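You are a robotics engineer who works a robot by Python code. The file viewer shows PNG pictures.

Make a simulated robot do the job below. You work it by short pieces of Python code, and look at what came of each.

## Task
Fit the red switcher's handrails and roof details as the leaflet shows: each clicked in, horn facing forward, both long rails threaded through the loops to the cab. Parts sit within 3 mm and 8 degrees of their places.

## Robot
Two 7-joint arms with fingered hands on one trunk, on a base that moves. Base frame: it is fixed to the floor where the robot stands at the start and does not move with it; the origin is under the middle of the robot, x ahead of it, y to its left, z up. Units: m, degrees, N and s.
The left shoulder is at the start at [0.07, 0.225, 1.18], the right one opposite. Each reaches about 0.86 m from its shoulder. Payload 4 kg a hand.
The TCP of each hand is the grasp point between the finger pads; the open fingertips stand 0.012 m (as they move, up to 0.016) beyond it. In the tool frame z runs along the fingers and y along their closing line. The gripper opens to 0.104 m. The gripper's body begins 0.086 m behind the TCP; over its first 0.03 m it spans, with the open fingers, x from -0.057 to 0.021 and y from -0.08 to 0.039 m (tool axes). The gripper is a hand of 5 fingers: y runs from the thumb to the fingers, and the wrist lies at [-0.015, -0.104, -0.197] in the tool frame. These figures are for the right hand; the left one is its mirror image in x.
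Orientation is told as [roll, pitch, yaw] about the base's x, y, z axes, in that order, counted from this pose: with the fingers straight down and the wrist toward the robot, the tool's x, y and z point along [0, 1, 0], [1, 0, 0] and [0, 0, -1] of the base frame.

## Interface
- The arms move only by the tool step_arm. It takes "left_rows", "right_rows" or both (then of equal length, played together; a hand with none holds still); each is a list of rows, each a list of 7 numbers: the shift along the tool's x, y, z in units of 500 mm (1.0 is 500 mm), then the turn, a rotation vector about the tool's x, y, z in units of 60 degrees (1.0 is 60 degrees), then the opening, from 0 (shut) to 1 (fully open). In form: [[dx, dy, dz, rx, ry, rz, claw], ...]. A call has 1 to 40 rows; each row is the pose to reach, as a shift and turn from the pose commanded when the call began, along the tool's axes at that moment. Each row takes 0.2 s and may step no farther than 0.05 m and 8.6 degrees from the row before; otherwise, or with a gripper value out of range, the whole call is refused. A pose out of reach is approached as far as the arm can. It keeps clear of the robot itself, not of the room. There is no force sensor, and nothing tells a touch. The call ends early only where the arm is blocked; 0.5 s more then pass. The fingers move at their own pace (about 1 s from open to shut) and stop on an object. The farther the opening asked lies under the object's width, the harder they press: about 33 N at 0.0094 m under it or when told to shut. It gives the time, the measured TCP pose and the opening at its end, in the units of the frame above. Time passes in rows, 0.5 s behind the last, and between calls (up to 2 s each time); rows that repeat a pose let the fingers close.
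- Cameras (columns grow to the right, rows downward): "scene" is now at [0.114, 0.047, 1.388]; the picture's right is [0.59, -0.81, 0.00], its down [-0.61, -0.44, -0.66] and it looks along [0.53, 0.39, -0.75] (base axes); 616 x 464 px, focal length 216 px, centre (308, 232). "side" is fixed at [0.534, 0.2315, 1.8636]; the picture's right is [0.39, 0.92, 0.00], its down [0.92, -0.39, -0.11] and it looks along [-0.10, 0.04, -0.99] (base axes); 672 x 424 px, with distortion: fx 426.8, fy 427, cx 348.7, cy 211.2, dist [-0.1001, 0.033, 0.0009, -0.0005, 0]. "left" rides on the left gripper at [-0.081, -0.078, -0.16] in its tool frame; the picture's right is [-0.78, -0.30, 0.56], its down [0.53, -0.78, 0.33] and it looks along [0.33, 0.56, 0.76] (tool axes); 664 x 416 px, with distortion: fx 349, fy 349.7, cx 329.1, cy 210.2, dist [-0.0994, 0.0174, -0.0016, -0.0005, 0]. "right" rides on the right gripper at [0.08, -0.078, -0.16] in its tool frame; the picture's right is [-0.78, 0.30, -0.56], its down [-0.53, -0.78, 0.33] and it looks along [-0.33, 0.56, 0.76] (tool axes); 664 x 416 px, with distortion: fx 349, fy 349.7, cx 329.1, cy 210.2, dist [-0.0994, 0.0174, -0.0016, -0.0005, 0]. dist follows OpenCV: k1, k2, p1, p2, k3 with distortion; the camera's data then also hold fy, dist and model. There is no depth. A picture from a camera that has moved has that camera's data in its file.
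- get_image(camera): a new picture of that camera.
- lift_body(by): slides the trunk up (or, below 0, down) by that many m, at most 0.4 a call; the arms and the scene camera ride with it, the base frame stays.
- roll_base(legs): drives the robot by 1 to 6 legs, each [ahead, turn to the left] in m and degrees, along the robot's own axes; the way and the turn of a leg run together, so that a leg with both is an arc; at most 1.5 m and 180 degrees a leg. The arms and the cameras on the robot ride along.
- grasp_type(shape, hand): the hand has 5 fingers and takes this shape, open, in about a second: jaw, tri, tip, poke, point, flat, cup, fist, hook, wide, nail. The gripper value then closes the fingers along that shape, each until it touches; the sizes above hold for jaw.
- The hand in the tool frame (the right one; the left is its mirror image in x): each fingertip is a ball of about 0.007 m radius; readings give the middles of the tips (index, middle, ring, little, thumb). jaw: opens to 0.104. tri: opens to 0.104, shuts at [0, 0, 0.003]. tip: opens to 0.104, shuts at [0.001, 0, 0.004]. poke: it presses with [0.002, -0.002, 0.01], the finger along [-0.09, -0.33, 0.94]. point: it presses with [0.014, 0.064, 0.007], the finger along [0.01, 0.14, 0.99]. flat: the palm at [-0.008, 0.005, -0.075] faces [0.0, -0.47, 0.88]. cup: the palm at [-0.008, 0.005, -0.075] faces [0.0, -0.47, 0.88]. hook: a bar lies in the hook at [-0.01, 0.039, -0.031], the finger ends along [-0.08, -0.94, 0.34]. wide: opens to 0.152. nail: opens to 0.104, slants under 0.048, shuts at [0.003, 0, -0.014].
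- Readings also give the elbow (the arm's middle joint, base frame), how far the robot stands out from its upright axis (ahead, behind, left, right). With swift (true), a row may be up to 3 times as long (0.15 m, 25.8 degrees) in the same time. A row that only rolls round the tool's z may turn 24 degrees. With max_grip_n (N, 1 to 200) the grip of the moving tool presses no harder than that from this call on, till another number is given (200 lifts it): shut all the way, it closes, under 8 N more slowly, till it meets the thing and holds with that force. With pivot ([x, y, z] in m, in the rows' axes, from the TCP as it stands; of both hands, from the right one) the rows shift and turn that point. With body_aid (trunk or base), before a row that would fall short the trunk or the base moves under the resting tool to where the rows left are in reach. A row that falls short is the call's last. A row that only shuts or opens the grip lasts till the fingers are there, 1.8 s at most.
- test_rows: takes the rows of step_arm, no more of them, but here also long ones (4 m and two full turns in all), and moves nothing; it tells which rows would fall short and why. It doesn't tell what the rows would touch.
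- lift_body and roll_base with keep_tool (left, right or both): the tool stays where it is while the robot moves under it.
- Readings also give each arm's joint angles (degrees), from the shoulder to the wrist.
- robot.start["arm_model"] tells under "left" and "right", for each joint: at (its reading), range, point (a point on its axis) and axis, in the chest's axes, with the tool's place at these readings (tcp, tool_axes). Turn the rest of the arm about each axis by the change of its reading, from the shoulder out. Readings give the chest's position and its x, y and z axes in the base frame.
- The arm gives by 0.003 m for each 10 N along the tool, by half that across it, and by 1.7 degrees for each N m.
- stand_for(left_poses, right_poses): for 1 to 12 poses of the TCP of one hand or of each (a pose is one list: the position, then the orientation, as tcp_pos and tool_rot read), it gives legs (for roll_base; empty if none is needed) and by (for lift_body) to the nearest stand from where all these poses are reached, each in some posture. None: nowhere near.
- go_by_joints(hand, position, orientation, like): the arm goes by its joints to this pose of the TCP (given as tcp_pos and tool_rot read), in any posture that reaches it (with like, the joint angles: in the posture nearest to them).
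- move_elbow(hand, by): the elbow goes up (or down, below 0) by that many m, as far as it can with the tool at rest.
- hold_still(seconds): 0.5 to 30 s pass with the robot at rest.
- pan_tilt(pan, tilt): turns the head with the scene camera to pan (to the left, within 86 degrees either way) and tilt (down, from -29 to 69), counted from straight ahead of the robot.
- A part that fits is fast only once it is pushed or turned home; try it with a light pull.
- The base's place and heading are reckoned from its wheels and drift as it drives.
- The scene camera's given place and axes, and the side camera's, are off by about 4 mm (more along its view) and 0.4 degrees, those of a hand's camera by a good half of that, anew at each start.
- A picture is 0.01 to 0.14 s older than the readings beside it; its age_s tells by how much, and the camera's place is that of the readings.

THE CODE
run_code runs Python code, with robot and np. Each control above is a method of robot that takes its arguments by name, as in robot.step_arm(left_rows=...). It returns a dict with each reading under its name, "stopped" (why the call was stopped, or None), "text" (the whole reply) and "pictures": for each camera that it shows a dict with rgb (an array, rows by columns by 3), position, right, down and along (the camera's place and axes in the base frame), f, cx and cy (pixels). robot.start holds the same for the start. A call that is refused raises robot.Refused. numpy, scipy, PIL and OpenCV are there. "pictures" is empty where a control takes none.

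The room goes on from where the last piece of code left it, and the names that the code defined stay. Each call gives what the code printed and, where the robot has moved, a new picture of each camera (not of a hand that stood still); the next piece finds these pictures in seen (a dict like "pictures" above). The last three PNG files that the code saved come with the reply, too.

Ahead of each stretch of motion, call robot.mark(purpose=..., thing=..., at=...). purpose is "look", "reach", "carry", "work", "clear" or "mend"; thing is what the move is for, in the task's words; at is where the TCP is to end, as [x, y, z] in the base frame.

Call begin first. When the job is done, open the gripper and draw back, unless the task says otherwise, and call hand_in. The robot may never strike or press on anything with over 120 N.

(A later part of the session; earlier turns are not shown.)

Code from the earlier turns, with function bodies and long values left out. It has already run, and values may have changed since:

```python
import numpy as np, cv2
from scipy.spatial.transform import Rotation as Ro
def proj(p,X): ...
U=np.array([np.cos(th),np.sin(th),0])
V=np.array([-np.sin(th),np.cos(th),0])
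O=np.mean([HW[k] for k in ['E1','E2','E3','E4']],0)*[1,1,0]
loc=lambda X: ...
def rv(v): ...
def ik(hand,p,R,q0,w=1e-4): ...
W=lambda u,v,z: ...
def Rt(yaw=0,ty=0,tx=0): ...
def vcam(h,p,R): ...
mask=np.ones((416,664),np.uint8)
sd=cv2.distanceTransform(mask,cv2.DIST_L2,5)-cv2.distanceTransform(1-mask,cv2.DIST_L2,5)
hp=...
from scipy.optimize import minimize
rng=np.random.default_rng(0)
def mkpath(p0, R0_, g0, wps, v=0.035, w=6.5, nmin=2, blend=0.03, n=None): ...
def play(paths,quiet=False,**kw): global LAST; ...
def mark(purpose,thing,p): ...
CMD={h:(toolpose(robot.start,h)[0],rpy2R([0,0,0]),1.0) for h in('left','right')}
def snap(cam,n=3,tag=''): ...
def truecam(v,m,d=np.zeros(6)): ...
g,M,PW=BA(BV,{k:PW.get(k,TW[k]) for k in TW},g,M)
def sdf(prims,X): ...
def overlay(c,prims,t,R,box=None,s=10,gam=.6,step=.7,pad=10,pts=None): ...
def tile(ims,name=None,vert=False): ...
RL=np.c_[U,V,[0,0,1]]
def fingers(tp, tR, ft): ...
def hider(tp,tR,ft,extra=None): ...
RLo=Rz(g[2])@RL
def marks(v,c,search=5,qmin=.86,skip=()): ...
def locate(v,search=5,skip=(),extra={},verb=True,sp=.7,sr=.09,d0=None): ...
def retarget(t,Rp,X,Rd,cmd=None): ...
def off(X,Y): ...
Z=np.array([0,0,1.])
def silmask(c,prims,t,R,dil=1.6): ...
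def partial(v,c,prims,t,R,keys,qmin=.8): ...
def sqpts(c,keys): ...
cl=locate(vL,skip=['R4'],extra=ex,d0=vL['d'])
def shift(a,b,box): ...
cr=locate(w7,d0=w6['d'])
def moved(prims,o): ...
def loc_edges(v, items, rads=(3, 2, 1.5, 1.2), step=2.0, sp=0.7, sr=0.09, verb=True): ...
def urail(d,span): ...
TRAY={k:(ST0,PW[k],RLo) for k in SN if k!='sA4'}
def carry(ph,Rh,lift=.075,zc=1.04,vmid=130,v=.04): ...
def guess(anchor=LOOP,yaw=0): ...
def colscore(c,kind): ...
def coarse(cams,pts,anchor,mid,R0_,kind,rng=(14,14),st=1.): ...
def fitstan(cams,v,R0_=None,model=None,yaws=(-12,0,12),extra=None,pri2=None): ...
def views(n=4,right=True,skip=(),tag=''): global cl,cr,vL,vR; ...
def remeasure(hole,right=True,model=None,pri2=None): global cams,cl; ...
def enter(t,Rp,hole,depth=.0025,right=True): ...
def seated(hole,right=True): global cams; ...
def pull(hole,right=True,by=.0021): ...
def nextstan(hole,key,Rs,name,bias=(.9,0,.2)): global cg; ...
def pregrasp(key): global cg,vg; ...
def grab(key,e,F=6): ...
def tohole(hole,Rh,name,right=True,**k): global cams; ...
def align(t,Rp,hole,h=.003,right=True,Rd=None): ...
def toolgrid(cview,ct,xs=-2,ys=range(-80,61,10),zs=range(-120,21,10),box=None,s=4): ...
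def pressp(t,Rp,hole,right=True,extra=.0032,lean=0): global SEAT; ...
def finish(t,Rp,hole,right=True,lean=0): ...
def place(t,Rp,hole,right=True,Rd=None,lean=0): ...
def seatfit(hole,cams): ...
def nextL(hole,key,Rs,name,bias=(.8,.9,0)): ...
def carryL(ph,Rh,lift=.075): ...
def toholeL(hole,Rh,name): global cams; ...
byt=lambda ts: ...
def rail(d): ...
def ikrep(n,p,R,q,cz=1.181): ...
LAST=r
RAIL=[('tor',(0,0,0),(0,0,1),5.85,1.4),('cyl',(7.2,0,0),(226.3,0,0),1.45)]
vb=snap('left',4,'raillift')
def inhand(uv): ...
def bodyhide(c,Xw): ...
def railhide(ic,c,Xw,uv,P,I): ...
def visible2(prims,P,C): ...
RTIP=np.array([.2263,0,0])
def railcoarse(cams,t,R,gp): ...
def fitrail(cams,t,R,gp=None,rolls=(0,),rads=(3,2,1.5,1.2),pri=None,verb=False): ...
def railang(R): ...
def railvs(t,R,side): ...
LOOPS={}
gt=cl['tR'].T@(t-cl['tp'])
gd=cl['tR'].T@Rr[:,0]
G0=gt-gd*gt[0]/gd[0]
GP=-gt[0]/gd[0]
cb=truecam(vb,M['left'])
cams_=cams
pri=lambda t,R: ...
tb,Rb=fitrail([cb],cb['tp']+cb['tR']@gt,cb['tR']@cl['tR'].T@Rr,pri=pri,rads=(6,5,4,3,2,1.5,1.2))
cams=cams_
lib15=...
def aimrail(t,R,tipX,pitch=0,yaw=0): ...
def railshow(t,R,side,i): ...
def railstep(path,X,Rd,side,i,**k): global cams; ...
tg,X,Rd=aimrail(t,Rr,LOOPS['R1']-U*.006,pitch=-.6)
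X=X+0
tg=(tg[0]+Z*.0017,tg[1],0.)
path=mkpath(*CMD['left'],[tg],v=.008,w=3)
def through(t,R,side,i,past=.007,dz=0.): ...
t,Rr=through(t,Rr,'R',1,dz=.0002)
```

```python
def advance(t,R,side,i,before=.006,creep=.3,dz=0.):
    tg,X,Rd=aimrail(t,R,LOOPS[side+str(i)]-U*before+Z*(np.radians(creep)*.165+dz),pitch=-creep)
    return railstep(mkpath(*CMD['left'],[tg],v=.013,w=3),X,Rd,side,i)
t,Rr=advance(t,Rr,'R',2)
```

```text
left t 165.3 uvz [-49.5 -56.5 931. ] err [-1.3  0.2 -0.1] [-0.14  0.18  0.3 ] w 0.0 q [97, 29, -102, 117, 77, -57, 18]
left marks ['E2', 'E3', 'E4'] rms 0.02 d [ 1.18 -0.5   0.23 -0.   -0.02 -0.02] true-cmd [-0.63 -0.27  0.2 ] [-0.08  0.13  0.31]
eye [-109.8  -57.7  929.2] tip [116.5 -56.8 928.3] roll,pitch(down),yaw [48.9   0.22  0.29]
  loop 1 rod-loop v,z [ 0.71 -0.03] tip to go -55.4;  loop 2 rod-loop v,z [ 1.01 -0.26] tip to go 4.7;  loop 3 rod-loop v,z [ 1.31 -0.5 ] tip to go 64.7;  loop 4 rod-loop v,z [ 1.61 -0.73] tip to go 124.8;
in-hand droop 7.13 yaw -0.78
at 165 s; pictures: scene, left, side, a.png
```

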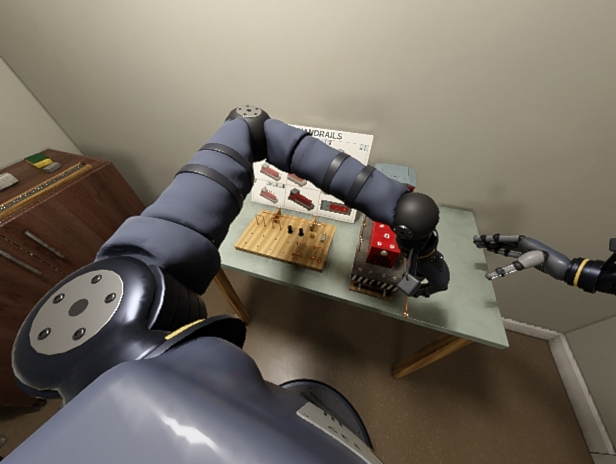

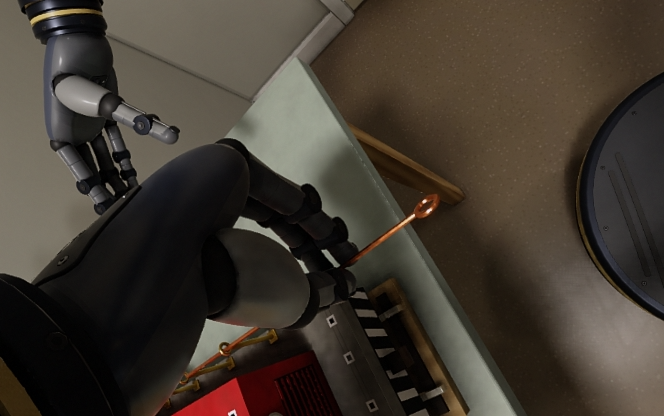

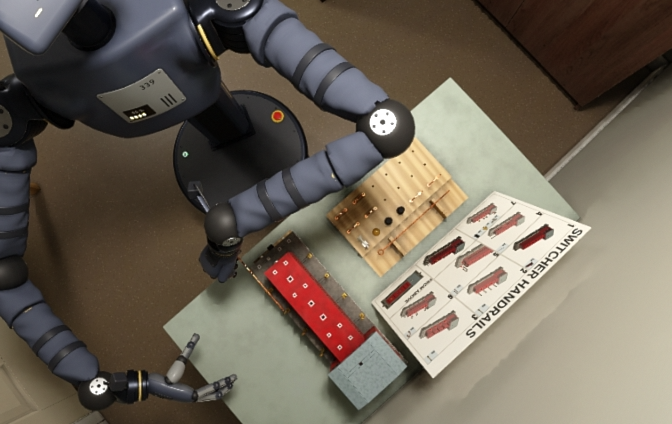

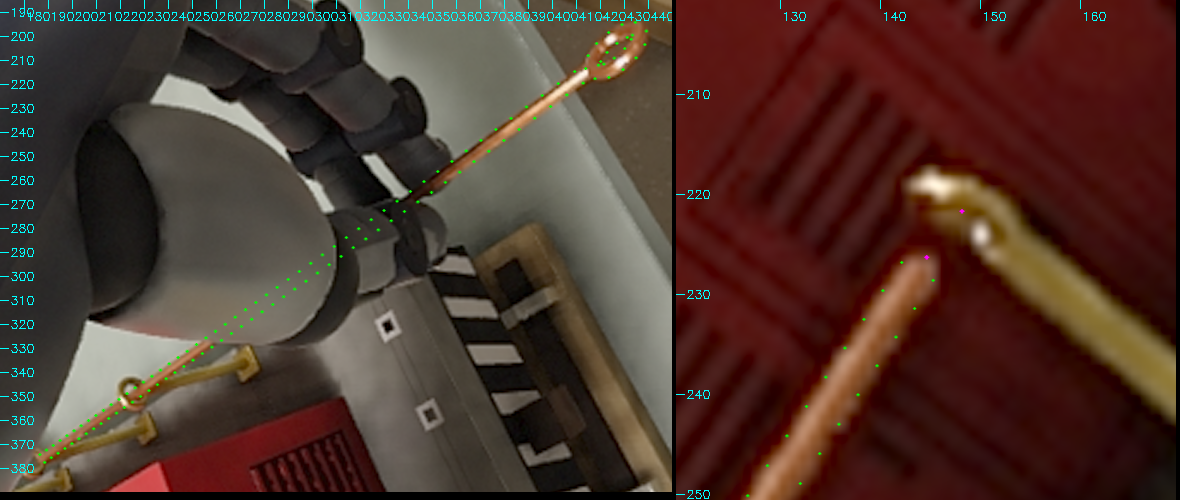

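```python
def through_on(t,R,side,i,before=.006,creep=.35,dz=.0004):
    C=LOOPS[side+str(i)]; s=((C-t)@RLo[:,0])/(R[:,0]@RLo[:,0]); e=C+Z*dz-(t+s*R[:,0]); go_=R[:,0]*(s-RTIP[0]+.006); p,Rc,_=CMD['left']
    path=[(p+e,Rc,0.),(p+e+go_*.2,Rc,0.),(p+e+go_*.55,Rc,0.),(p+e+go_,Rc,0.)]
    tg,X,Rd=aimrail(t,R,LOOPS[side+str(i+1)]-U*before+Z*(np.radians(creep)*.165-.0003),pitch=-creep)
    path+=mkpath(*path[-1],[tg],v=.013,w=3)
    return railstep(path,X,Rd,side,i+1)
t,Rr=through_on(t,Rr,'R',2)
```

```text
left t 167.5 uvz [ 10.4 -56.4 929.8] err [-0.1  0.5 -0.6] [0.15 0.16 0.26] w 0.0 q [95, 30, -102, 107, 82, -56, 5]
left marks ['G1b', 'E2', 'E3', 'E4'] rms 0.02 d [ 0.17 -0.55  0.57 -0.01 -0.    0.  ] true-cmd [-0.45 -0.21 -0.34] [0.15 0.17 0.24]
eye [-51.3 -57.5 928.5] tip [175.  -57.4 927.9] roll,pitch(down),yaw [49.09  0.15  0.1 ]
  loop 1 rod-loop v,z [ 0.27 -0.42] tip to go -113.9;  loop 2 rod-loop v,z [ 0.37 -0.57] tip to go -53.9;  loop 3 rod-loop v,z [ 0.47 -0.72] tip to go 6.2;  loop 4 rod-loop v,z [ 0.57 -0.88] tip to go 66.2;
in-hand droop 7.60 yaw -0.85
at 167 s; pictures: scene, left, side, a.png
```

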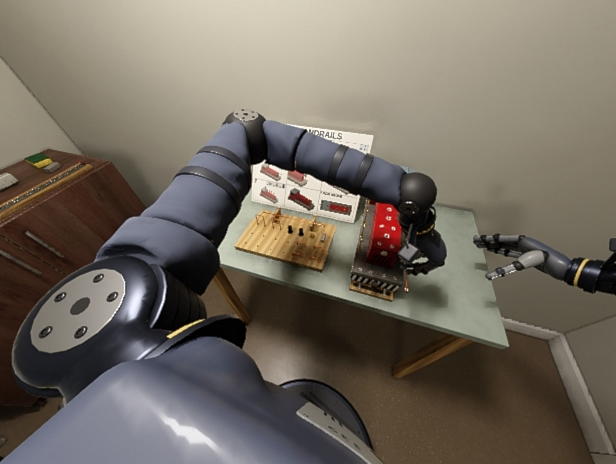

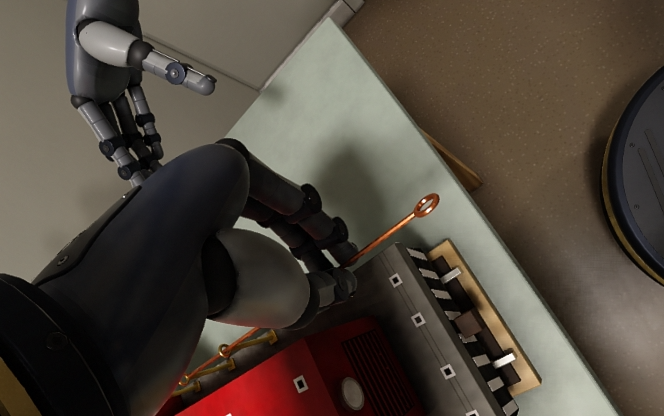

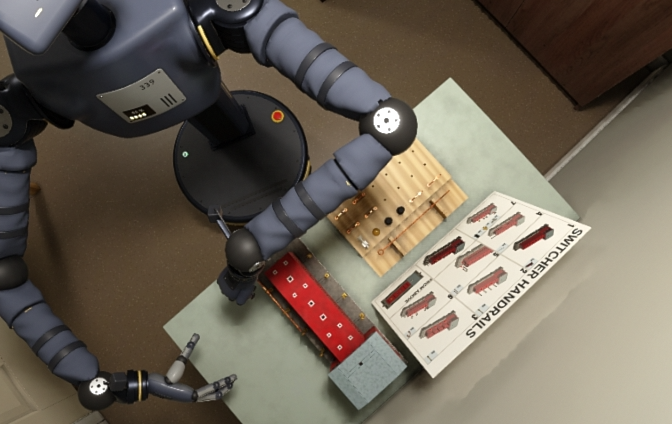

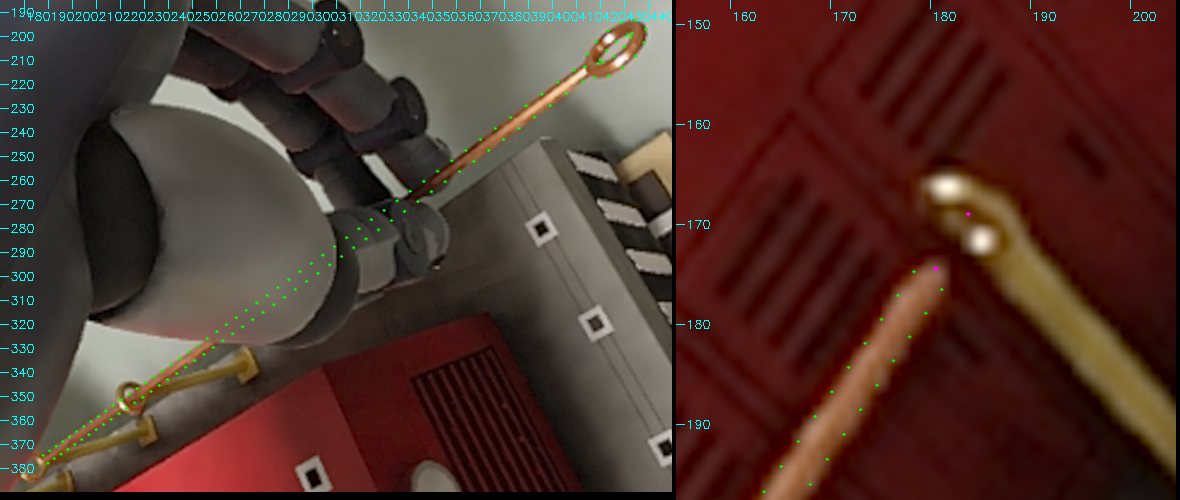

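```python
C=LOOPS['R3']; s=((C-t)@RLo[:,0])/(Rr[:,0]@RLo[:,0]); e=C+Z*.0002-(t+s*Rr[:,0]); go_=RLo[:,0]*(s-RTIP[0]+.009); p,Rc,_=CMD['left']
path=[(p+e,Rc,0.),(p+e+go_*.2,Rc,0.),(p+e+go_*.55,Rc,0.),(p+e+go_*.9-Z*.0004,Rc,0.),(p+e+go_-Z*.0011,Rc,0.)]
t,Rr=railstep(path,t+e+go_-Z*.0011,Rr,'R',3); tR1,RR1=t,Rr
tg=np.array([W(*x) for x in [(-100,60,928),(25,60,928),(-50,-58,928),(241,-58,928),(278,-58,928),(3,-45,880),(3,46,880),(3,46,940),(43,0,985),(251,0,975)]])
pr,Rr0,_=CMD['right']; qr=LAST['right_joint angles']
def sc2(x,verb=False):
    p=pr+RL@x[:3]/1000; R=rv(RL@x[3:])@Rr0; c=vcam('right',p,R); uv=proj(c,tg); uc=np.clip(uv,0,[663,415]); d=sd[uc[:,1].astype(int),uc[:,0].astype(int)]-np.linalg.norm(uv-uc,axis=1)
    P=np.array([loc(p+R@h)*1000 for h in hp])
    if verb: print(x.round(0),'cam',(loc(c['position'])*1000).round(0),'d',d.round(0))
    return np.linalg.norm(x[:3])*.3+np.linalg.norm(x[3:])+3*np.maximum(0,14-d).sum()+3*np.maximum(0,P[:,1]+205).sum()+3*np.maximum(0,855-P[:,2]).sum()
sd=cv2.distanceTransform(mask,cv2.DIST_L2,5)-cv2.distanceTransform(1-mask,cv2.DIST_L2,5)
for i in range(5):
    x0=rng.normal(0,1,6)*[20,10,10,5,5,5]
    s=minimize(sc2,x0,method='Nelder-Mead',options=dict(maxfev=1200,initial_simplex=x0+np.r_[np.zeros((1,6)),np.diag([-30,-20,20,8,8,8])])); sc2(s.x,True)
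    q,e,mg=ik('right',pr+RL@s.x[:3]/1000-[0,0,1.181],rv(RL@s.x[3:])@Rr0,qr); print('   ',round(s.fun),q.round(0),round(e,4),round(mg))
```

```text
left t 168.8 uvz [ 24.5 -58.1 931.2] err [-1.2 -0.7  0.9] [0.15 0.16 0.26] w 0.0 q [96, 30, -102, 105, 85, -55, 2]
left marks ['G1b', 'E2', 'E3', 'E4'] rms 0.04 d [ 0.55 -0.67 -0.19 -0.01 -0.02 -0.02] true-cmd [-0.91 -0.76  0.09] [0.17 0.13 0.28]
eye [-36.6 -58.7 928.9] tip [189.7 -58.2 928.1] roll,pitch(down),yaw [48.9   0.2   0.18]
  loop 1 rod-loop v,z [-0.74 -0.07] tip to go -128.6;  loop 2 rod-loop v,z [-0.55 -0.28] tip to go -68.6;  loop 3 rod-loop v,z [-0.36 -0.49] tip to go -8.5;  loop 4 rod-loop v,z [-0.17 -0.71] tip to go 51.5;
in-hand droop 7.71 yaw -0.87
[-1. -1.  1.  9.  6.  6.] cam [  50. -354. 1087.] d [ 14.  83.  14. 107.  92.  67.  94.  64.  56.  86.]
    13 [  47.   21.  -20.   60.  -90.   81. -172.] 0.006 0
[-1. -1. -1.  9.  5.  7.] cam [  49. -357. 1083.] d [ 14.  85.  14. 105.  94.  66.  92.  65.  57.  88.]
    13 [  46.   21.  -19.   60.  -90.   80. -172.] 0.009 0
[-2. -1.  2.  7.  8.  6.] cam [  55. -350. 1093.] d [ 14.  79.  14. 111.  85.  70.  96.  61.  51.  79.]
    13 [  49.   23.  -24.   58.  -87.   80. -172.] 0.0005 0
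[-4. -3.  1. 10.  5.  8.] cam [  49. -362. 1082.] d [ 26.  95.  25. 100.  91.  74. 100.  76.  69.  85.]
    16 [  46.   21.  -18.   60.  -90.   82. -172.] 0.0122 0
[-2. -1.  1.  8.  7.  6.] cam [  53. -352. 1089.] d [ 14.  80.  14. 112.  87.  69.  95.  62.  52.  81.]
    13 [  48.   21.  -21.   59.  -89.   81. -172.] 0.0025 0
at 169 s; pictures: scene, left, side, a.png
```

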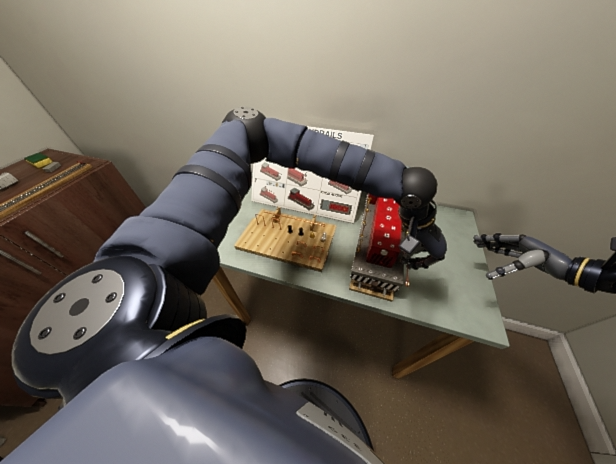

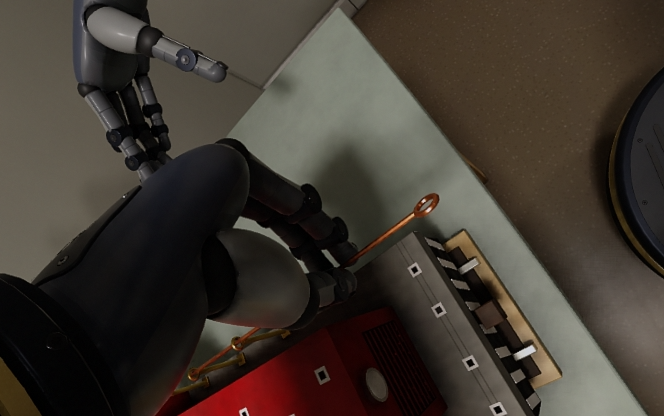

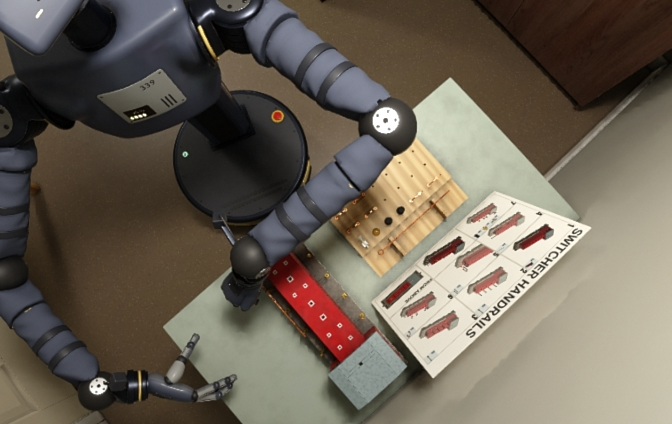

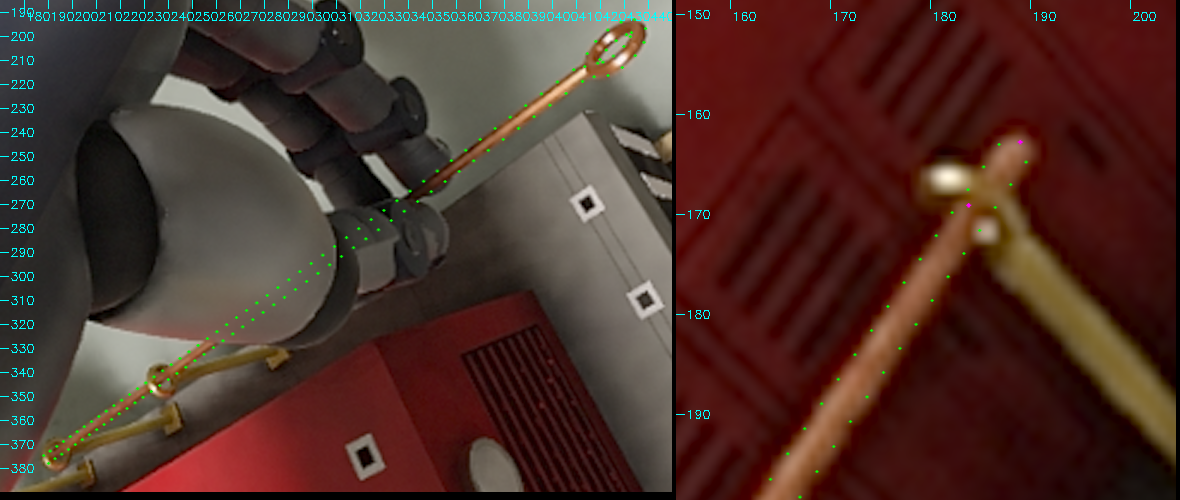

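```python
def Reye(side,lean=45,yw=30):
    s=1 if side=='R' else -1
    y=-V*np.cos(np.radians(yw))+s*U*np.sin(np.radians(yw)); f=U*np.cos(np.radians(yw))+s*V*np.sin(np.radians(yw))
    z=-Z*np.cos(np.radians(lean))+f*np.sin(np.radians(lean)); return np.c_[np.cross(y,z),y,z]
for cz in(1.181,1.24,1.28):
    print('chest',cz); q=LAST['left_joint angles']
    q=ikrep('pick',W(164.6,253,845),rv(-8*V)@Rt(),q,cz)
    for uu in(-125,-110,25): q=ikrep('L %d'%uu,W(uu,60,931),rv(-7*V)@rv(-25*U)@Rt(-90),q,cz)
    q=ikrep('Leye0',W(-37,60,930),rv(-17*U)@Reye('L'),q,cz); q=ikrep('Leye1',W(51,60,930),Reye('L'),q,cz)
    q=ikrep('Reye0',W(-37,-58,930),rv(49*U)@Reye('R'),q,cz); q=ikrep('Reye1',W(51,-58,930),Reye('R'),q,cz)
```

```text
chest 1.181
pick [ 33.  68. -52. 114.  24. -63.  72.] 0.0 30 elbow [0.15 0.53 1.07] cam [0.46 0.26 0.99]
L -125 [ 15.  72. -42. 144.  71. -27. -21.] 0.0085 0 elbow [0.11 0.54 1.08] cam [0.18 0.2  1.03]
L -110 [ 21.  74. -48. 144.  68. -26. -16.] 0.0001 0 elbow [0.12 0.54 1.09] cam [0.2  0.2  1.03]
L 25 [ 18.  52. -23. 119.  92. -53. -45.] 0.0 25 elbow [0.15 0.48 0.99] cam [0.33 0.24 1.03]
Leye0 [ 23.  75. -56. 138.  54.  -7. -52.] 0.0001 6 elbow [0.12 0.54 1.09] cam [0.25 0.24 0.94]
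Leye1 [ 36.  63. -48. 126.  75. -40. -67.] 0.0 18 elbow [0.18 0.51 1.06] cam [0.33 0.26 0.99]
Reye0 [  16.  -21.  -53.   97.  -62. -110.  -56.] 0.0001 2 elbow [0.16 0.09 0.89] cam [ 0.28 -0.1   0.95]
Reye1 [ 29.   4. -48. 116. -18. -96. -14.] 0.0 19 elbow [0.24 0.23 0.9 ] cam [ 0.35 -0.04  0.99]
chest 1.24
pick [ 21.  61. -43. 107.  16. -59.  70.] 0.0 37 elbow [0.14 0.51 1.08] cam [0.46 0.26 0.99]
L -125 [ 14.  70. -53. 140.  58. -20. -18.] 0.0001 4 elbow [0.11 0.53 1.12] cam [0.18 0.2  1.03]
L -110 [ 16.  70. -53. 137.  65. -21. -24.] 0.0001 7 elbow [0.12 0.53 1.12] cam [0.2  0.2  1.03]
L 25 [ 12.  48. -22. 114.  90. -51. -54.] 0.0 30 elbow [0.13 0.46 1.02] cam [0.33 0.24 1.03]
Leye0 [ 22.  71. -64. 130.  34.  -1. -40.] 0.0 14 elbow [0.12 0.53 1.13] cam [0.25 0.24 0.94]
Leye1 [ 30.  61. -51. 121.  71. -34. -73.] 0.0 23 elbow [0.17 0.51 1.1 ] cam [0.33 0.26 0.99]
Reye0 [  13.  -18.  -54.   92.  -60. -105.  -47.] 0.0001 5 elbow [0.15 0.11 0.94] cam [ 0.28 -0.1   0.95]
Reye1 [ 24.   7. -51. 112. -21. -87.  -8.] 0.0 28 elbow [0.21 0.25 0.94] cam [ 0.35 -0.04  0.99]
chest 1.28
pick [ 14.  55. -38. 102.  11. -56.  67.] 0.0 42 elbow [0.13 0.49 1.09] cam [0.46 0.26 0.99]
L -125 [ 11.  67. -56. 134.  58. -17. -25.] 0.0 10 elbow [0.11 0.52 1.14] cam [0.18 0.2  1.03]
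L -110 [ 13.  67. -56. 132.  66. -17. -31.] 0.0 12 elbow [0.11 0.52 1.14] cam [0.2  0.2  1.03]
L 25 [  8.  44. -22. 109.  89. -51. -61.] 0.0 35 elbow [0.12 0.45 1.04] cam [0.33 0.24 1.03]
Leye0 [ -10.   54.  -28.  124.   92.  -20. -112.] 0.0 20 elbow [0.05 0.49 1.08] cam [0.25 0.24 0.94]
Leye1 [ 28.  59. -54. 116.  71. -30. -77.] 0.0 28 elbow [0.16 0.5  1.12] cam [0.33 0.26 0.99]
Reye0 [  12.  -16.  -55.   87.  -57. -103.  -41.] 0.0001 7 elbow [0.15 0.12 0.98] cam [ 0.28 -0.1   0.95]
Reye1 [ 22.   9. -53. 107. -23. -81.  -3.] 0.0 32 elbow [0.2  0.26 0.98] cam [ 0.35 -0.04  0.99]
at 169 s; pictures: none, as the robot has not moved
```

```python
lib16=r'''
def handcaps(yi,yt):
    # capsules (A,B,r) of index and thumb in the tool frame, mm, for tip centres at y=yi, yt
    di=yi-4; dt=yt+8
    I=[np.array([-2,yi,4.]),np.array([-2,13+di*.85,-8]),np.array([-3,20+di*.6,-28]),np.array([-3,30,-70.])]
    T=[np.array([0,yt,3.]),np.array([0,-17+dt*.85,-11]),np.array([1,-22+dt*.6,-36]),np.array([3,-28+dt*.2,-58]),np.array([5,-25,-80.])]
    C=[(I[0],I[1],7.3),(I[1],I[2],8.8),(I[2],I[3],10.5),(T[0],T[1],7.8),(T[1],T[1],10),(T[1],T[2],10),(T[2],T[3],14),(T[3],T[4],19)]
    for x,z in((9,-38),(25,-44),(38,-50)): C+=[(np.array([x,28,-72.]),np.array([x,4,z]),9.5),(np.array([x,4,z]),np.array([x,-8,z-18.]),8)]
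    return C
def capsclear(caps,p,R,obst):
    out=[]
    for A,B,r in caps:
        X=(p+np.linspace(A,B,8)@R.T/1000-O)@RL*1000; out.append([sdfx(o,X).min()-r for o in obst])
    return np.array(out).min(0)
def sdfx(o,X):
    if o[0]=='box':
        q=np.abs(X-np.array(o[1]))-np.array(o[2]); return np.linalg.norm(np.maximum(q,0),axis=1)+np.minimum(q.max(1),0)
    return sdf([o],X)
HOOD=('box',(152.5,1,916),(122.5,34,37.2)); DECK=('box',(190,1,860),(198,65,19.2))
'''
open('lib16.py','w').write(lib16); exec(lib16)
for side in 'RL':
    C=loc(LOOPS[side+'1'])*1000; ring=LOOPS[side+'1']-U*.0095
    obst=[HOOD,DECK,('tor',C,(1,0,0),3.8,1.0),('cyl',C-[0,0,48],C-[0,0,4],1.75)]
    for yw in(15,22,30):
        for lean in(30,45,55):
            R=Reye(side,lean,yw); p=ring-R@np.array([-.0015,-.0005,.0035])
            print(side,yw,lean,'held',capsclear(handcaps(12,-13),p,R,obst).round(1),'open',capsclear(handcaps(16,-17),p,R,obst).round(1))
for dz in(.07,):
    c=vcam('right',pr+Z*dz,Rr0); print(proj(c,tg).round(0).tolist())
q=LAST['left_joint angles']
for lean in(0,15,30): ikrep('Reye0 %d'%lean,W(-37,-58,930),rv(49*U)@Reye('R',lean),q,1.25)
```

```text
R 15 30 held [-4.  41.8  2.2  4.7] open [-7.1 42.4  5.   7.8]
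R 15 45 held [-2.9 41.7  2.1  4.6] open [-6.2 42.3  4.9  7.7]
R 15 55 held [-2.5 41.7  2.   4.5] open [-5.7 42.3  4.9  7.7]
R 22 30 held [-2.3 41.7  1.   3.6] open [-5.4 42.3  3.8  6.7]
R 22 45 held [-1.1 41.7  0.9  3.5] open [-4.2 42.2  3.7  6.6]
R 22 55 held [-0.4 41.7  0.8  3.4] open [-3.5 42.2  3.6  6.5]
R 30 30 held [-0.3 41.6 -0.4  2.4] open [-3.2 42.1  2.4  5.4]
R 30 45 held [ 1.4 41.6 -0.5  2.3] open [-1.6 42.   2.3  5.3]
R 30 55 held [ 2.3 41.6 -0.6  2.2] open [-0.7 42.   2.2  5.2]
L 15 30 held [-4.8 41.4  0.8  3.4] open [-6.6 41.4  3.8  6.7]
L 15 45 held [-1.6 41.4  1.1  3.6] open [-4.3 41.4  4.   6.8]
L 15 55 held [-0.9 41.4  1.3  3.8] open [-4.  41.4  4.2  7. ]
L 22 30 held [-1.4 41.4 -0.4  2.3] open [-3.3 41.4  2.6  5.5]
L 22 45 held [ 0.7 41.4 -0.1  2.5] open [-2.4 41.4  2.8  5.7]
L 22 55 held [ 1.2 41.4  0.1  2.7] open [-1.9 41.4  3.   5.9]
L 30 30 held [ 1.9 41.4 -1.8  1. ] open [-1.  41.4  1.2  4.2]
L 30 45 held [ 3.1 41.4 -1.5  1.2] open [ 0.1 41.4  1.4  4.4]
L 30 55 held [ 3.7 41.4 -1.3  1.4] open [ 0.7 41.4  1.6  4.5]
[[0.0, 451.0], [79.0, 325.0], [102.0, 446.0], [249.0, 170.0], [262.0, 148.0], [164.0, 388.0], [110.0, 363.0], [63.0, 345.0], [72.0, 297.0], [194.0, 137.0]]
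Reye0 0 [  89.    1. -110.   89.   77.  -90.   41.] 0.0 24 elbow [0.4  0.21 1.24] cam [ 0.37 -0.12  1.06]
Reye0 15 [  89.   -6. -114.   89.   71.  -96.   39.] 0.0 17 elbow [0.4  0.17 1.24] cam [ 0.34 -0.13  1.02]
Reye0 30 [  87.  -11. -118.   90.   63. -102.   36.] 0.0001 12 elbow [0.39 0.15 1.23] cam [ 0.3  -0.12  0.99]
at 169 s; pictures: none, as the robot has not moved
```

```python
for side in 'RL':
    C=loc(LOOPS[side+'1'])*1000; ring=LOOPS[side+'1']-U*.0095
    obst=[HOOD,DECK,('tor',C,(1,0,0),3.8,1.0),('cyl',C-[0,0,48],C-[0,0,4],1.75)]
    for yw,lean in((20,45),(25,45),(30,45),(25,55)):
        R=Reye(side,lean,yw); f=np.cross(R[:,1],Z); f*=np.sign(f@U); p=ring-f*.0035-R@np.array([-.0015,-.0005,.0035])
        print(side,yw,lean,'held',capsclear(handcaps(11.5,-12.5),p,R,obst).round(1),'open',capsclear(handcaps(15,-16),p,R,obst).round(1))
pr2=pr+Z*.05
def sc3(x,verb=False):
    p=pr2+RL@x[:3]/1000; R=rv(RL@x[3:])@Rr0; c=vcam('right',p,R); uv=proj(c,tg); uc=np.clip(uv,0,[663,415]); d=sd[uc[:,1].astype(int),uc[:,0].astype(int)]-np.linalg.norm(uv-uc,axis=1)
    P=np.array([loc(p+R@h)*1000 for h in hp]); cc=loc(c['position'])*1000
    if verb: print(x.round(0),'cam',cc.round(0),'d',d.round(0),'horn',proj(c,PW['H']).round(0))
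    return np.linalg.norm(x[:3])*.15+np.linalg.norm(x[3:])+3*np.maximum(0,14-d).sum()+3*np.maximum(0,P[:,1]+205).sum()+.2*max(0,cc[2]-1090)
for i in range(4):
    x0=rng.normal(0,1,6)*[20,10,10,5,5,5]
    s=minimize(sc3,x0,method='Nelder-Mead',options=dict(maxfev=1200,initial_simplex=x0+np.r_[np.zeros((1,6)),np.diag([-30,-20,-20,8,8,8])])); sc3(s.x,True)
    q,e,mg=ik('right',pr2+RL@s.x[:3]/1000-[0,0,1.231],rv(RL@s.x[3:])@Rr0,qr); print('   ',round(s.fun),q.round(0),round(e,4),round(mg))
for x in([-30,0,-40,0,5,8],[-40,0,-40,0,8,4],[-50,-5,-40,-2,6,4],[-60,-5,-40,0,4,2]):
    x=np.array(x,float); sc3(x,True); q,e,mg=ik('right',pr2+RL@x[:3]/1000-[0,0,1.231],rv(RL@x[3:])@Rr0,qr); print('   ',q.round(0),round(e,4),round(mg))
```

```text
R 20 45 held [-0.  41.8  4.   6.1] open [-2.8 42.3  5.8  8.4]
R 25 45 held [ 1.7 41.8  3.2  5.5] open [-1.  42.3  4.9  7.6]
R 30 45 held [ 3.5 41.7  2.3  4.7] open [ 1.  42.2  4.1  6.9]
R 25 55 held [ 2.4 41.8  3.   5.4] open [-0.1 42.3  4.8  7.6]
L 20 45 held [ 1.8 41.4  2.9  5.1] open [-1.  41.4  4.8  7.4]
L 25 45 held [ 3.4 41.4  2.1  4.4] open [ 0.7 41.4  3.9  6.6]
L 30 45 held [ 5.2 41.4  1.2  3.6] open [ 2.6 41.4  3.   5.8]
L 25 55 held [ 4.  41.4  2.3  4.6] open [ 1.3 41.4  4.1  6.8]
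[-24. -11.  -1.   2.   1.   3.] cam [   7. -344. 1141.] d [ 14.  89.  20.  85.  87.  67.  90.  73.  80. 108.] horn [[215.  74.]]
    18 [  43.   33.  -30.   73.  -82.   68. -172.] 0.0001 0
[-16.  -2. -14.   4.   1.   4.] cam [  19. -341. 1125.] d [ 14.  90.  16.  83.  87.  65.  90.  73.  78. 103.] horn [[219.  68.]]
    16 [  41.   25.  -21.   70.  -90.   74. -172.] 0.0064 0
[-40.  -8. -39.   7.   1.   4.] cam [  -8. -354. 1095.] d [ 14.  91.  50. 101.  92.  92. 111.  73.  75.  83.] horn [[215.  49.]]
    17 [  34.   26.  -17.   74.  -90.   74. -172.] 0.012 0
[-23.  -2. -24.   5.   2.   3.] cam [  11. -344. 1114.] d [14. 89. 20. 91. 95. 69. 92. 72. 74. 98.] horn [[213.  62.]]
    16 [  39.   25.  -20.   71.  -90.   73. -172.] 0.005 0
[-30.   0. -40.   0.   5.   8.] cam [  22. -331. 1111.] d [ -6.  73.  63.  83.  60. 111. 105.  55.  57.  45.] horn [[213.   6.]]
    [  42.   28.  -28.   69.  -90.   75. -172.] 0.0092 0
[-40.   0. -40.   0.   8.   4.] cam [  14. -327. 1113.] d [ -1.  69.  57.  77.  53. 109. 105.  52.  51.  42.] horn [[191.   2.]]
    [  45.   34.  -38.   72.  -81.   68. -169.] 0.0001 3
[-50.  -5. -40.  -2.   6.   4.] cam [  -2. -326. 1115.] d [-15.  62.  74.  72.  49. 122.  96.  45.  48.  35.] horn [[196.  -3.]]
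    [  43.   37.  -38.   76.  -82.   66. -169.] 0.0001 3
[-60.  -5. -40.   0.   4.   2.] cam [ -21. -330. 1110.] d [ -7.  70.  75.  80.  59. 120. 103.  53.  58.  47.] horn [[199.  11.]]
    [  37.   37.  -33.   80.  -83.   65. -169.] 0.0001 3
at 169 s; pictures: none, as the robot has not moved
```

```python
import inspect
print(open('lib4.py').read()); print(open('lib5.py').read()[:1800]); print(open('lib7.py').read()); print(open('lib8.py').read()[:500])
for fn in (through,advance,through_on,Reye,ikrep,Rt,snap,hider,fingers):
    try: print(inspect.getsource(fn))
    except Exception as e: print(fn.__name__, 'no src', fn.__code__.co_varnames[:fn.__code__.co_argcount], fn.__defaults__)
ims={c:robot.get_image(camera=c) for c in('scene','side','left','right')}
print(ims['scene'].keys())
def rgb(r,c): return r['pictures'][c]['rgb']
tile([rgb(ims['scene'],'scene'),rgb(ims['side'],'side')],'a.png')
tile([rgb(ims['left'],'left'),rgb(ims['right'],'right')],'b.png')
```

```text
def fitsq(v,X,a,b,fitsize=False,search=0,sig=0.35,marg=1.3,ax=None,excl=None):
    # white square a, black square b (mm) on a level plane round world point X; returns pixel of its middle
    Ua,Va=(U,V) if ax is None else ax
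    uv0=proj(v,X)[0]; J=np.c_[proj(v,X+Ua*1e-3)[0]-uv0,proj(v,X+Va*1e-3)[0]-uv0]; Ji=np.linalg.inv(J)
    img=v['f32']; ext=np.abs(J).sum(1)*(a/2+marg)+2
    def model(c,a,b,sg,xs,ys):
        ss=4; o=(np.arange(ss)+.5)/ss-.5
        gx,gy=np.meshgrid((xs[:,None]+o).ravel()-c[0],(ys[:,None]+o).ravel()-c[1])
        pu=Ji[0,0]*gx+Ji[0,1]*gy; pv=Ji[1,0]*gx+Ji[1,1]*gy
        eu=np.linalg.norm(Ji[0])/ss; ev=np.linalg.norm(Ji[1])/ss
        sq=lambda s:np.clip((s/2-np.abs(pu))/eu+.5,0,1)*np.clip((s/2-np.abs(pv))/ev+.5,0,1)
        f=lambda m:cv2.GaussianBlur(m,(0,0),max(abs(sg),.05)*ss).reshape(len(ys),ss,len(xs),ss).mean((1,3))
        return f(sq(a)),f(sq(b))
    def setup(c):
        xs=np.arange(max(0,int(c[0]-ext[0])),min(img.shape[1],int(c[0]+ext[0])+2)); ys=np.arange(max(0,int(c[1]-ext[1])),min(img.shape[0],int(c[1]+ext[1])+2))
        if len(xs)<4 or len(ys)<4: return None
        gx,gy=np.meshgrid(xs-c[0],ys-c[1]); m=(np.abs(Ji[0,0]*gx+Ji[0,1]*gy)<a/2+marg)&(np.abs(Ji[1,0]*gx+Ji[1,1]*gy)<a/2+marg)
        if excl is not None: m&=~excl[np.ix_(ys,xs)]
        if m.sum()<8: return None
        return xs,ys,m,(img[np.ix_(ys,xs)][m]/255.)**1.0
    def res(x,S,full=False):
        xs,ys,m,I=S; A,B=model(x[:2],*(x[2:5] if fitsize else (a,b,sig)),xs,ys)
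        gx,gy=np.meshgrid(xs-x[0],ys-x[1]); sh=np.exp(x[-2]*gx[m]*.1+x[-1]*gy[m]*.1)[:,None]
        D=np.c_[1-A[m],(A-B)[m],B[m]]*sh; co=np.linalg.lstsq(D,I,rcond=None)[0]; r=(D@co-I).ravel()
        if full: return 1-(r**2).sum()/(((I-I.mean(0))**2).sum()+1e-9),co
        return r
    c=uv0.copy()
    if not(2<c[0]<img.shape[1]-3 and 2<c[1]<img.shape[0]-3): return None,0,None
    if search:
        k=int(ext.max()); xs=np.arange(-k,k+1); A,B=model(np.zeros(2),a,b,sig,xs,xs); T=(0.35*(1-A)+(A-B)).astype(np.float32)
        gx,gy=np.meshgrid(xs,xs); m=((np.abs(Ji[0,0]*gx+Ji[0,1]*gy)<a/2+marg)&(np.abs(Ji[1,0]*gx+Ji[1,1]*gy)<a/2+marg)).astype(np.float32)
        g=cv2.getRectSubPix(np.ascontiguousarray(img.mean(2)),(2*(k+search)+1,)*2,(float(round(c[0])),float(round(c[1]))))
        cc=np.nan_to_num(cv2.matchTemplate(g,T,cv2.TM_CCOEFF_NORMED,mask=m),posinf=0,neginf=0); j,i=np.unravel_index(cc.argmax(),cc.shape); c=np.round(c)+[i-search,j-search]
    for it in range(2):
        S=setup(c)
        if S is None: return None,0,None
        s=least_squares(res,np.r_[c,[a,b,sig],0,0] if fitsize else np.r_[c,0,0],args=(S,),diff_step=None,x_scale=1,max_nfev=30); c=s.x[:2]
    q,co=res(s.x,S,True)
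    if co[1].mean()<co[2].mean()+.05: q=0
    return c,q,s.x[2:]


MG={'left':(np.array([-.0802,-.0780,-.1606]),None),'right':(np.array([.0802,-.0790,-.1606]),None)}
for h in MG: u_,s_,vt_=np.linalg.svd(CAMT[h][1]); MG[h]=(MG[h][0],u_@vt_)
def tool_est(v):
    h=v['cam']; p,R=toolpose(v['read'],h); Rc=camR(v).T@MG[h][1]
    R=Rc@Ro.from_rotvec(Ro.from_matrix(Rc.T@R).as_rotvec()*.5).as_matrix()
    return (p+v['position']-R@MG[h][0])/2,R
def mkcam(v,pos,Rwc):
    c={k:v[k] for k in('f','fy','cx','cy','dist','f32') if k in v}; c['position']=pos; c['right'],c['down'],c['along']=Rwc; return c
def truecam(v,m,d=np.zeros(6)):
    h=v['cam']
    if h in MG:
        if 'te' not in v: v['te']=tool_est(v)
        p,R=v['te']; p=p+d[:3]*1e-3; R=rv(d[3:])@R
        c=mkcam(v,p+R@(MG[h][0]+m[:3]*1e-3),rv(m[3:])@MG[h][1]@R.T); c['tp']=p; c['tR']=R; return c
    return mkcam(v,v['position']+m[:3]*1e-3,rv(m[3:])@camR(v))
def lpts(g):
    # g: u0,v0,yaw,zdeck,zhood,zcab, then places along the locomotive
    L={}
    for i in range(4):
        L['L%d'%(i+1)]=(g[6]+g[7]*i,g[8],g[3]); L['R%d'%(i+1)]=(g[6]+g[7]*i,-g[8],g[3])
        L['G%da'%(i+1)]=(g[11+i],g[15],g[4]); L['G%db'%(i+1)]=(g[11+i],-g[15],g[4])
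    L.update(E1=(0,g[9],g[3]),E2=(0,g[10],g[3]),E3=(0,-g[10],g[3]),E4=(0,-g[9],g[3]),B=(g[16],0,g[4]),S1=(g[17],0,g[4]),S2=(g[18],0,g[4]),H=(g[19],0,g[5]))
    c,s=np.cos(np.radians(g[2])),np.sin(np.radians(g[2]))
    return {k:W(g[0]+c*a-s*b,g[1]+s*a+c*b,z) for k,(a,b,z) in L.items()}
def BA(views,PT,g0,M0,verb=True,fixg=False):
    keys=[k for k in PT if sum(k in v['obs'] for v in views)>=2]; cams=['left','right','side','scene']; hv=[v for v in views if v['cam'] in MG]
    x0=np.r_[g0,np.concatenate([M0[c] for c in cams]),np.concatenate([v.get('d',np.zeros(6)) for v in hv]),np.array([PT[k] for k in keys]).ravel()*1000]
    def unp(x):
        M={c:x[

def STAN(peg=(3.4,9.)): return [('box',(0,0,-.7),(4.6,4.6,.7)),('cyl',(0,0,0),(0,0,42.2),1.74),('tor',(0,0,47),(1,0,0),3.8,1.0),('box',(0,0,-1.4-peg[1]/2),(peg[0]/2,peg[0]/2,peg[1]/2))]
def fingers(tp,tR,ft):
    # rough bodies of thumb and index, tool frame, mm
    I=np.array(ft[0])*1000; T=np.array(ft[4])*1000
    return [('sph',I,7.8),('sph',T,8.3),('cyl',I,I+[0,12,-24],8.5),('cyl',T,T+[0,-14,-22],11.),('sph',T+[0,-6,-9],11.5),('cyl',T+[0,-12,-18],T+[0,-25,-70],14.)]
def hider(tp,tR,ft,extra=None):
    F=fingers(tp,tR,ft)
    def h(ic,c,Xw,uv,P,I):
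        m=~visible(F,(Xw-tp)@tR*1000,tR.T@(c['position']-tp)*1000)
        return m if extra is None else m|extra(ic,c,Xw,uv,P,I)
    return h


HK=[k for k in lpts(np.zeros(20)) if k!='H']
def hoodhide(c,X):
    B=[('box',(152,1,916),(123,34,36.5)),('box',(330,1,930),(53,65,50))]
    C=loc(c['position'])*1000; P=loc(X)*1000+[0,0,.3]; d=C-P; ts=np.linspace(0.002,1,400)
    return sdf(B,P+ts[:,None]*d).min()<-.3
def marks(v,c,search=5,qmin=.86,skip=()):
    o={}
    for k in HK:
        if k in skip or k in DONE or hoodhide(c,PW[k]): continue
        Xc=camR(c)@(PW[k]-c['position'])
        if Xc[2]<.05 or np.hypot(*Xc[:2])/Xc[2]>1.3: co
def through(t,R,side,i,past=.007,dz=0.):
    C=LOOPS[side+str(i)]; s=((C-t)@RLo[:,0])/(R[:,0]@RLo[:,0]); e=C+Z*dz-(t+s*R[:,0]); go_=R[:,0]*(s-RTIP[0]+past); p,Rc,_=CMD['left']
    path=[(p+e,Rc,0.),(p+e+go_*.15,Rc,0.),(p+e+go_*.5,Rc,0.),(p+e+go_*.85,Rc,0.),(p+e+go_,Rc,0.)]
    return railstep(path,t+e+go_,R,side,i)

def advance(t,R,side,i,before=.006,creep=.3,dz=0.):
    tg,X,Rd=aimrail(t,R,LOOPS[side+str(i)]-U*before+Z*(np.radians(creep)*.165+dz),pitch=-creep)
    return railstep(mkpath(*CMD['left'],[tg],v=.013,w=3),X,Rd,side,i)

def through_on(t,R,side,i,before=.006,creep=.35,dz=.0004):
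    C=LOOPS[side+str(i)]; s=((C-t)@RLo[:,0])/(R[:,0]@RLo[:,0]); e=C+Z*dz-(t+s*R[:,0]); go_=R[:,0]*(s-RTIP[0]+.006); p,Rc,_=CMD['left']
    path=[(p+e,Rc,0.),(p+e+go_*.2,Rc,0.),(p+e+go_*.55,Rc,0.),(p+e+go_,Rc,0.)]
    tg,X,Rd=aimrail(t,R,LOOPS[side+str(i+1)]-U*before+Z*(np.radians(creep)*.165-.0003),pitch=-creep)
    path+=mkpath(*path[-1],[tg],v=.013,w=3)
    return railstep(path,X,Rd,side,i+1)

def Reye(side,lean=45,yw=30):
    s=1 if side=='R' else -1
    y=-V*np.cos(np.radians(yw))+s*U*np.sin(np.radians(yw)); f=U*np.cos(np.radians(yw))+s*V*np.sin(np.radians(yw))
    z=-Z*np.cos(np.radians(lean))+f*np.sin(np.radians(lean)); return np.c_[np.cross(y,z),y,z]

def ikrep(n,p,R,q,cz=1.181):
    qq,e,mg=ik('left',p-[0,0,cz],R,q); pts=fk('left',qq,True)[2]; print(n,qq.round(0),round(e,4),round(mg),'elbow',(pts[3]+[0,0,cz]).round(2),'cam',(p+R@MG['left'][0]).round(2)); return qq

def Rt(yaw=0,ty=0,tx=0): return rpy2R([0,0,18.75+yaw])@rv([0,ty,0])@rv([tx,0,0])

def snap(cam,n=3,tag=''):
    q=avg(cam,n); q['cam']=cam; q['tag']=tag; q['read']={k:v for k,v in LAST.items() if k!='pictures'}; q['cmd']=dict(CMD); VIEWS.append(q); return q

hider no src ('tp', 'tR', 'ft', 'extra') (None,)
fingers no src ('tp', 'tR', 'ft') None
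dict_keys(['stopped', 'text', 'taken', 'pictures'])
at 169 s; pictures: a.png, b.png
```

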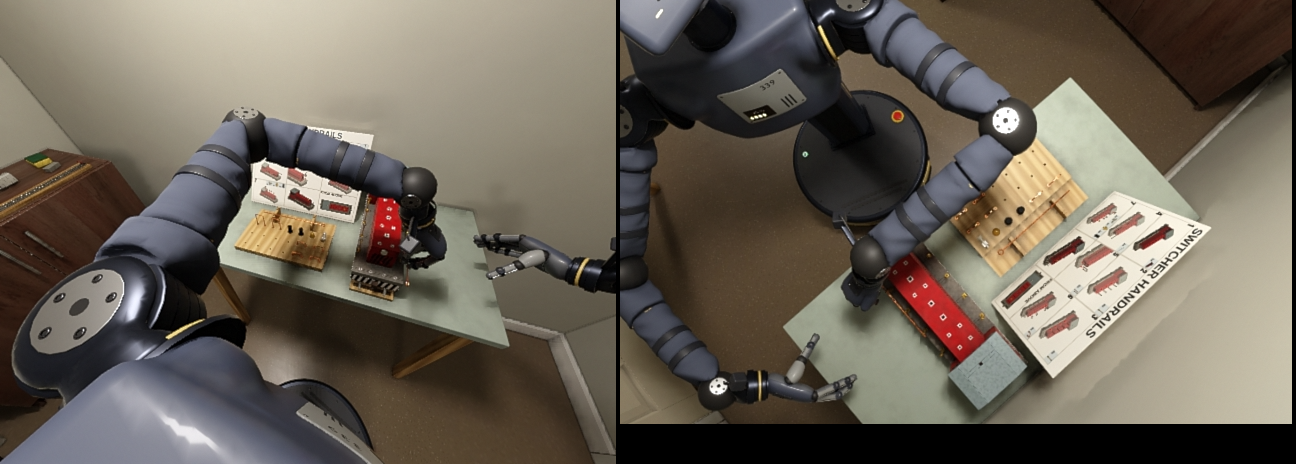

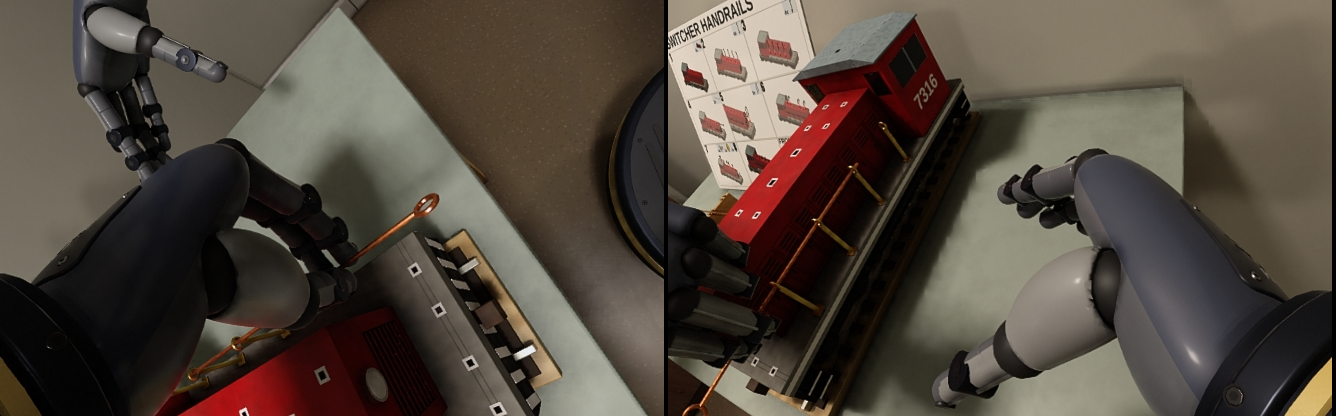

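```python
TRAY.pop('r2',None)
print(list(TRAY))
p,R,_=CMD['left']
railvs(tR1,RR1,'R')
pn=p-Z*.0008
mark('clear','right long rail',pn+Z*.05-V*.002)
play({'left':[(pn,R,0.),(pn-V*.001,R,.08),(pn-V*.0015,R,.08),(pn-V*.0015,R,.08)]})
cams=views(3,True); t_,R__=fitrail(cams,tR1,RR1); railvs(t_,R__,'R'); railshow(t_,R__,'R',3)
```

```text
['e1', 'e2', 'g1', 'g2', 'g3', 'g4', 'r1']
  loop 1 rod-loop v,z [-0.74 -0.07] tip to go -128.6;  loop 2 rod-loop v,z [-0.55 -0.28] tip to go -68.6;  loop 3 rod-loop v,z [-0.36 -0.49] tip to go -8.5;  loop 4 rod-loop v,z [-0.17 -0.71] tip to go 51.5;
left t 170.7 uvz [ 26.5 -59.1 929.5] err [ 0.8 -0.2  0. ] [0.15 0.16 0.26] w 0.0073 q [96, 30, -102, 104, 85, -55, 2]
left marks ['G1b', 'E2', 'E3', 'E4'] rms 0.03 d [-0.03 -0.78  0.42  0.01  0.01 -0.01] true-cmd [-0.37 -0.34 -0.22] [0.15 0.13 0.25]
eye [-36.6 -58.6 925.4] tip [189.7 -57.2 929.5] roll,pitch(down),yaw [35.99 -1.04  0.44]
  loop 1 rod-loop v,z [-0.26 -1.45] tip to go -128.6;  loop 2 rod-loop v,z [ 0.2  -0.36] tip to go -68.6;  loop 3 rod-loop v,z [0.66 0.73] tip to go -8.5;  loop 4 rod-loop v,z [1.12 1.82] tip to go 51.6;
at 171 s; pictures: scene, left, side, a.png
```

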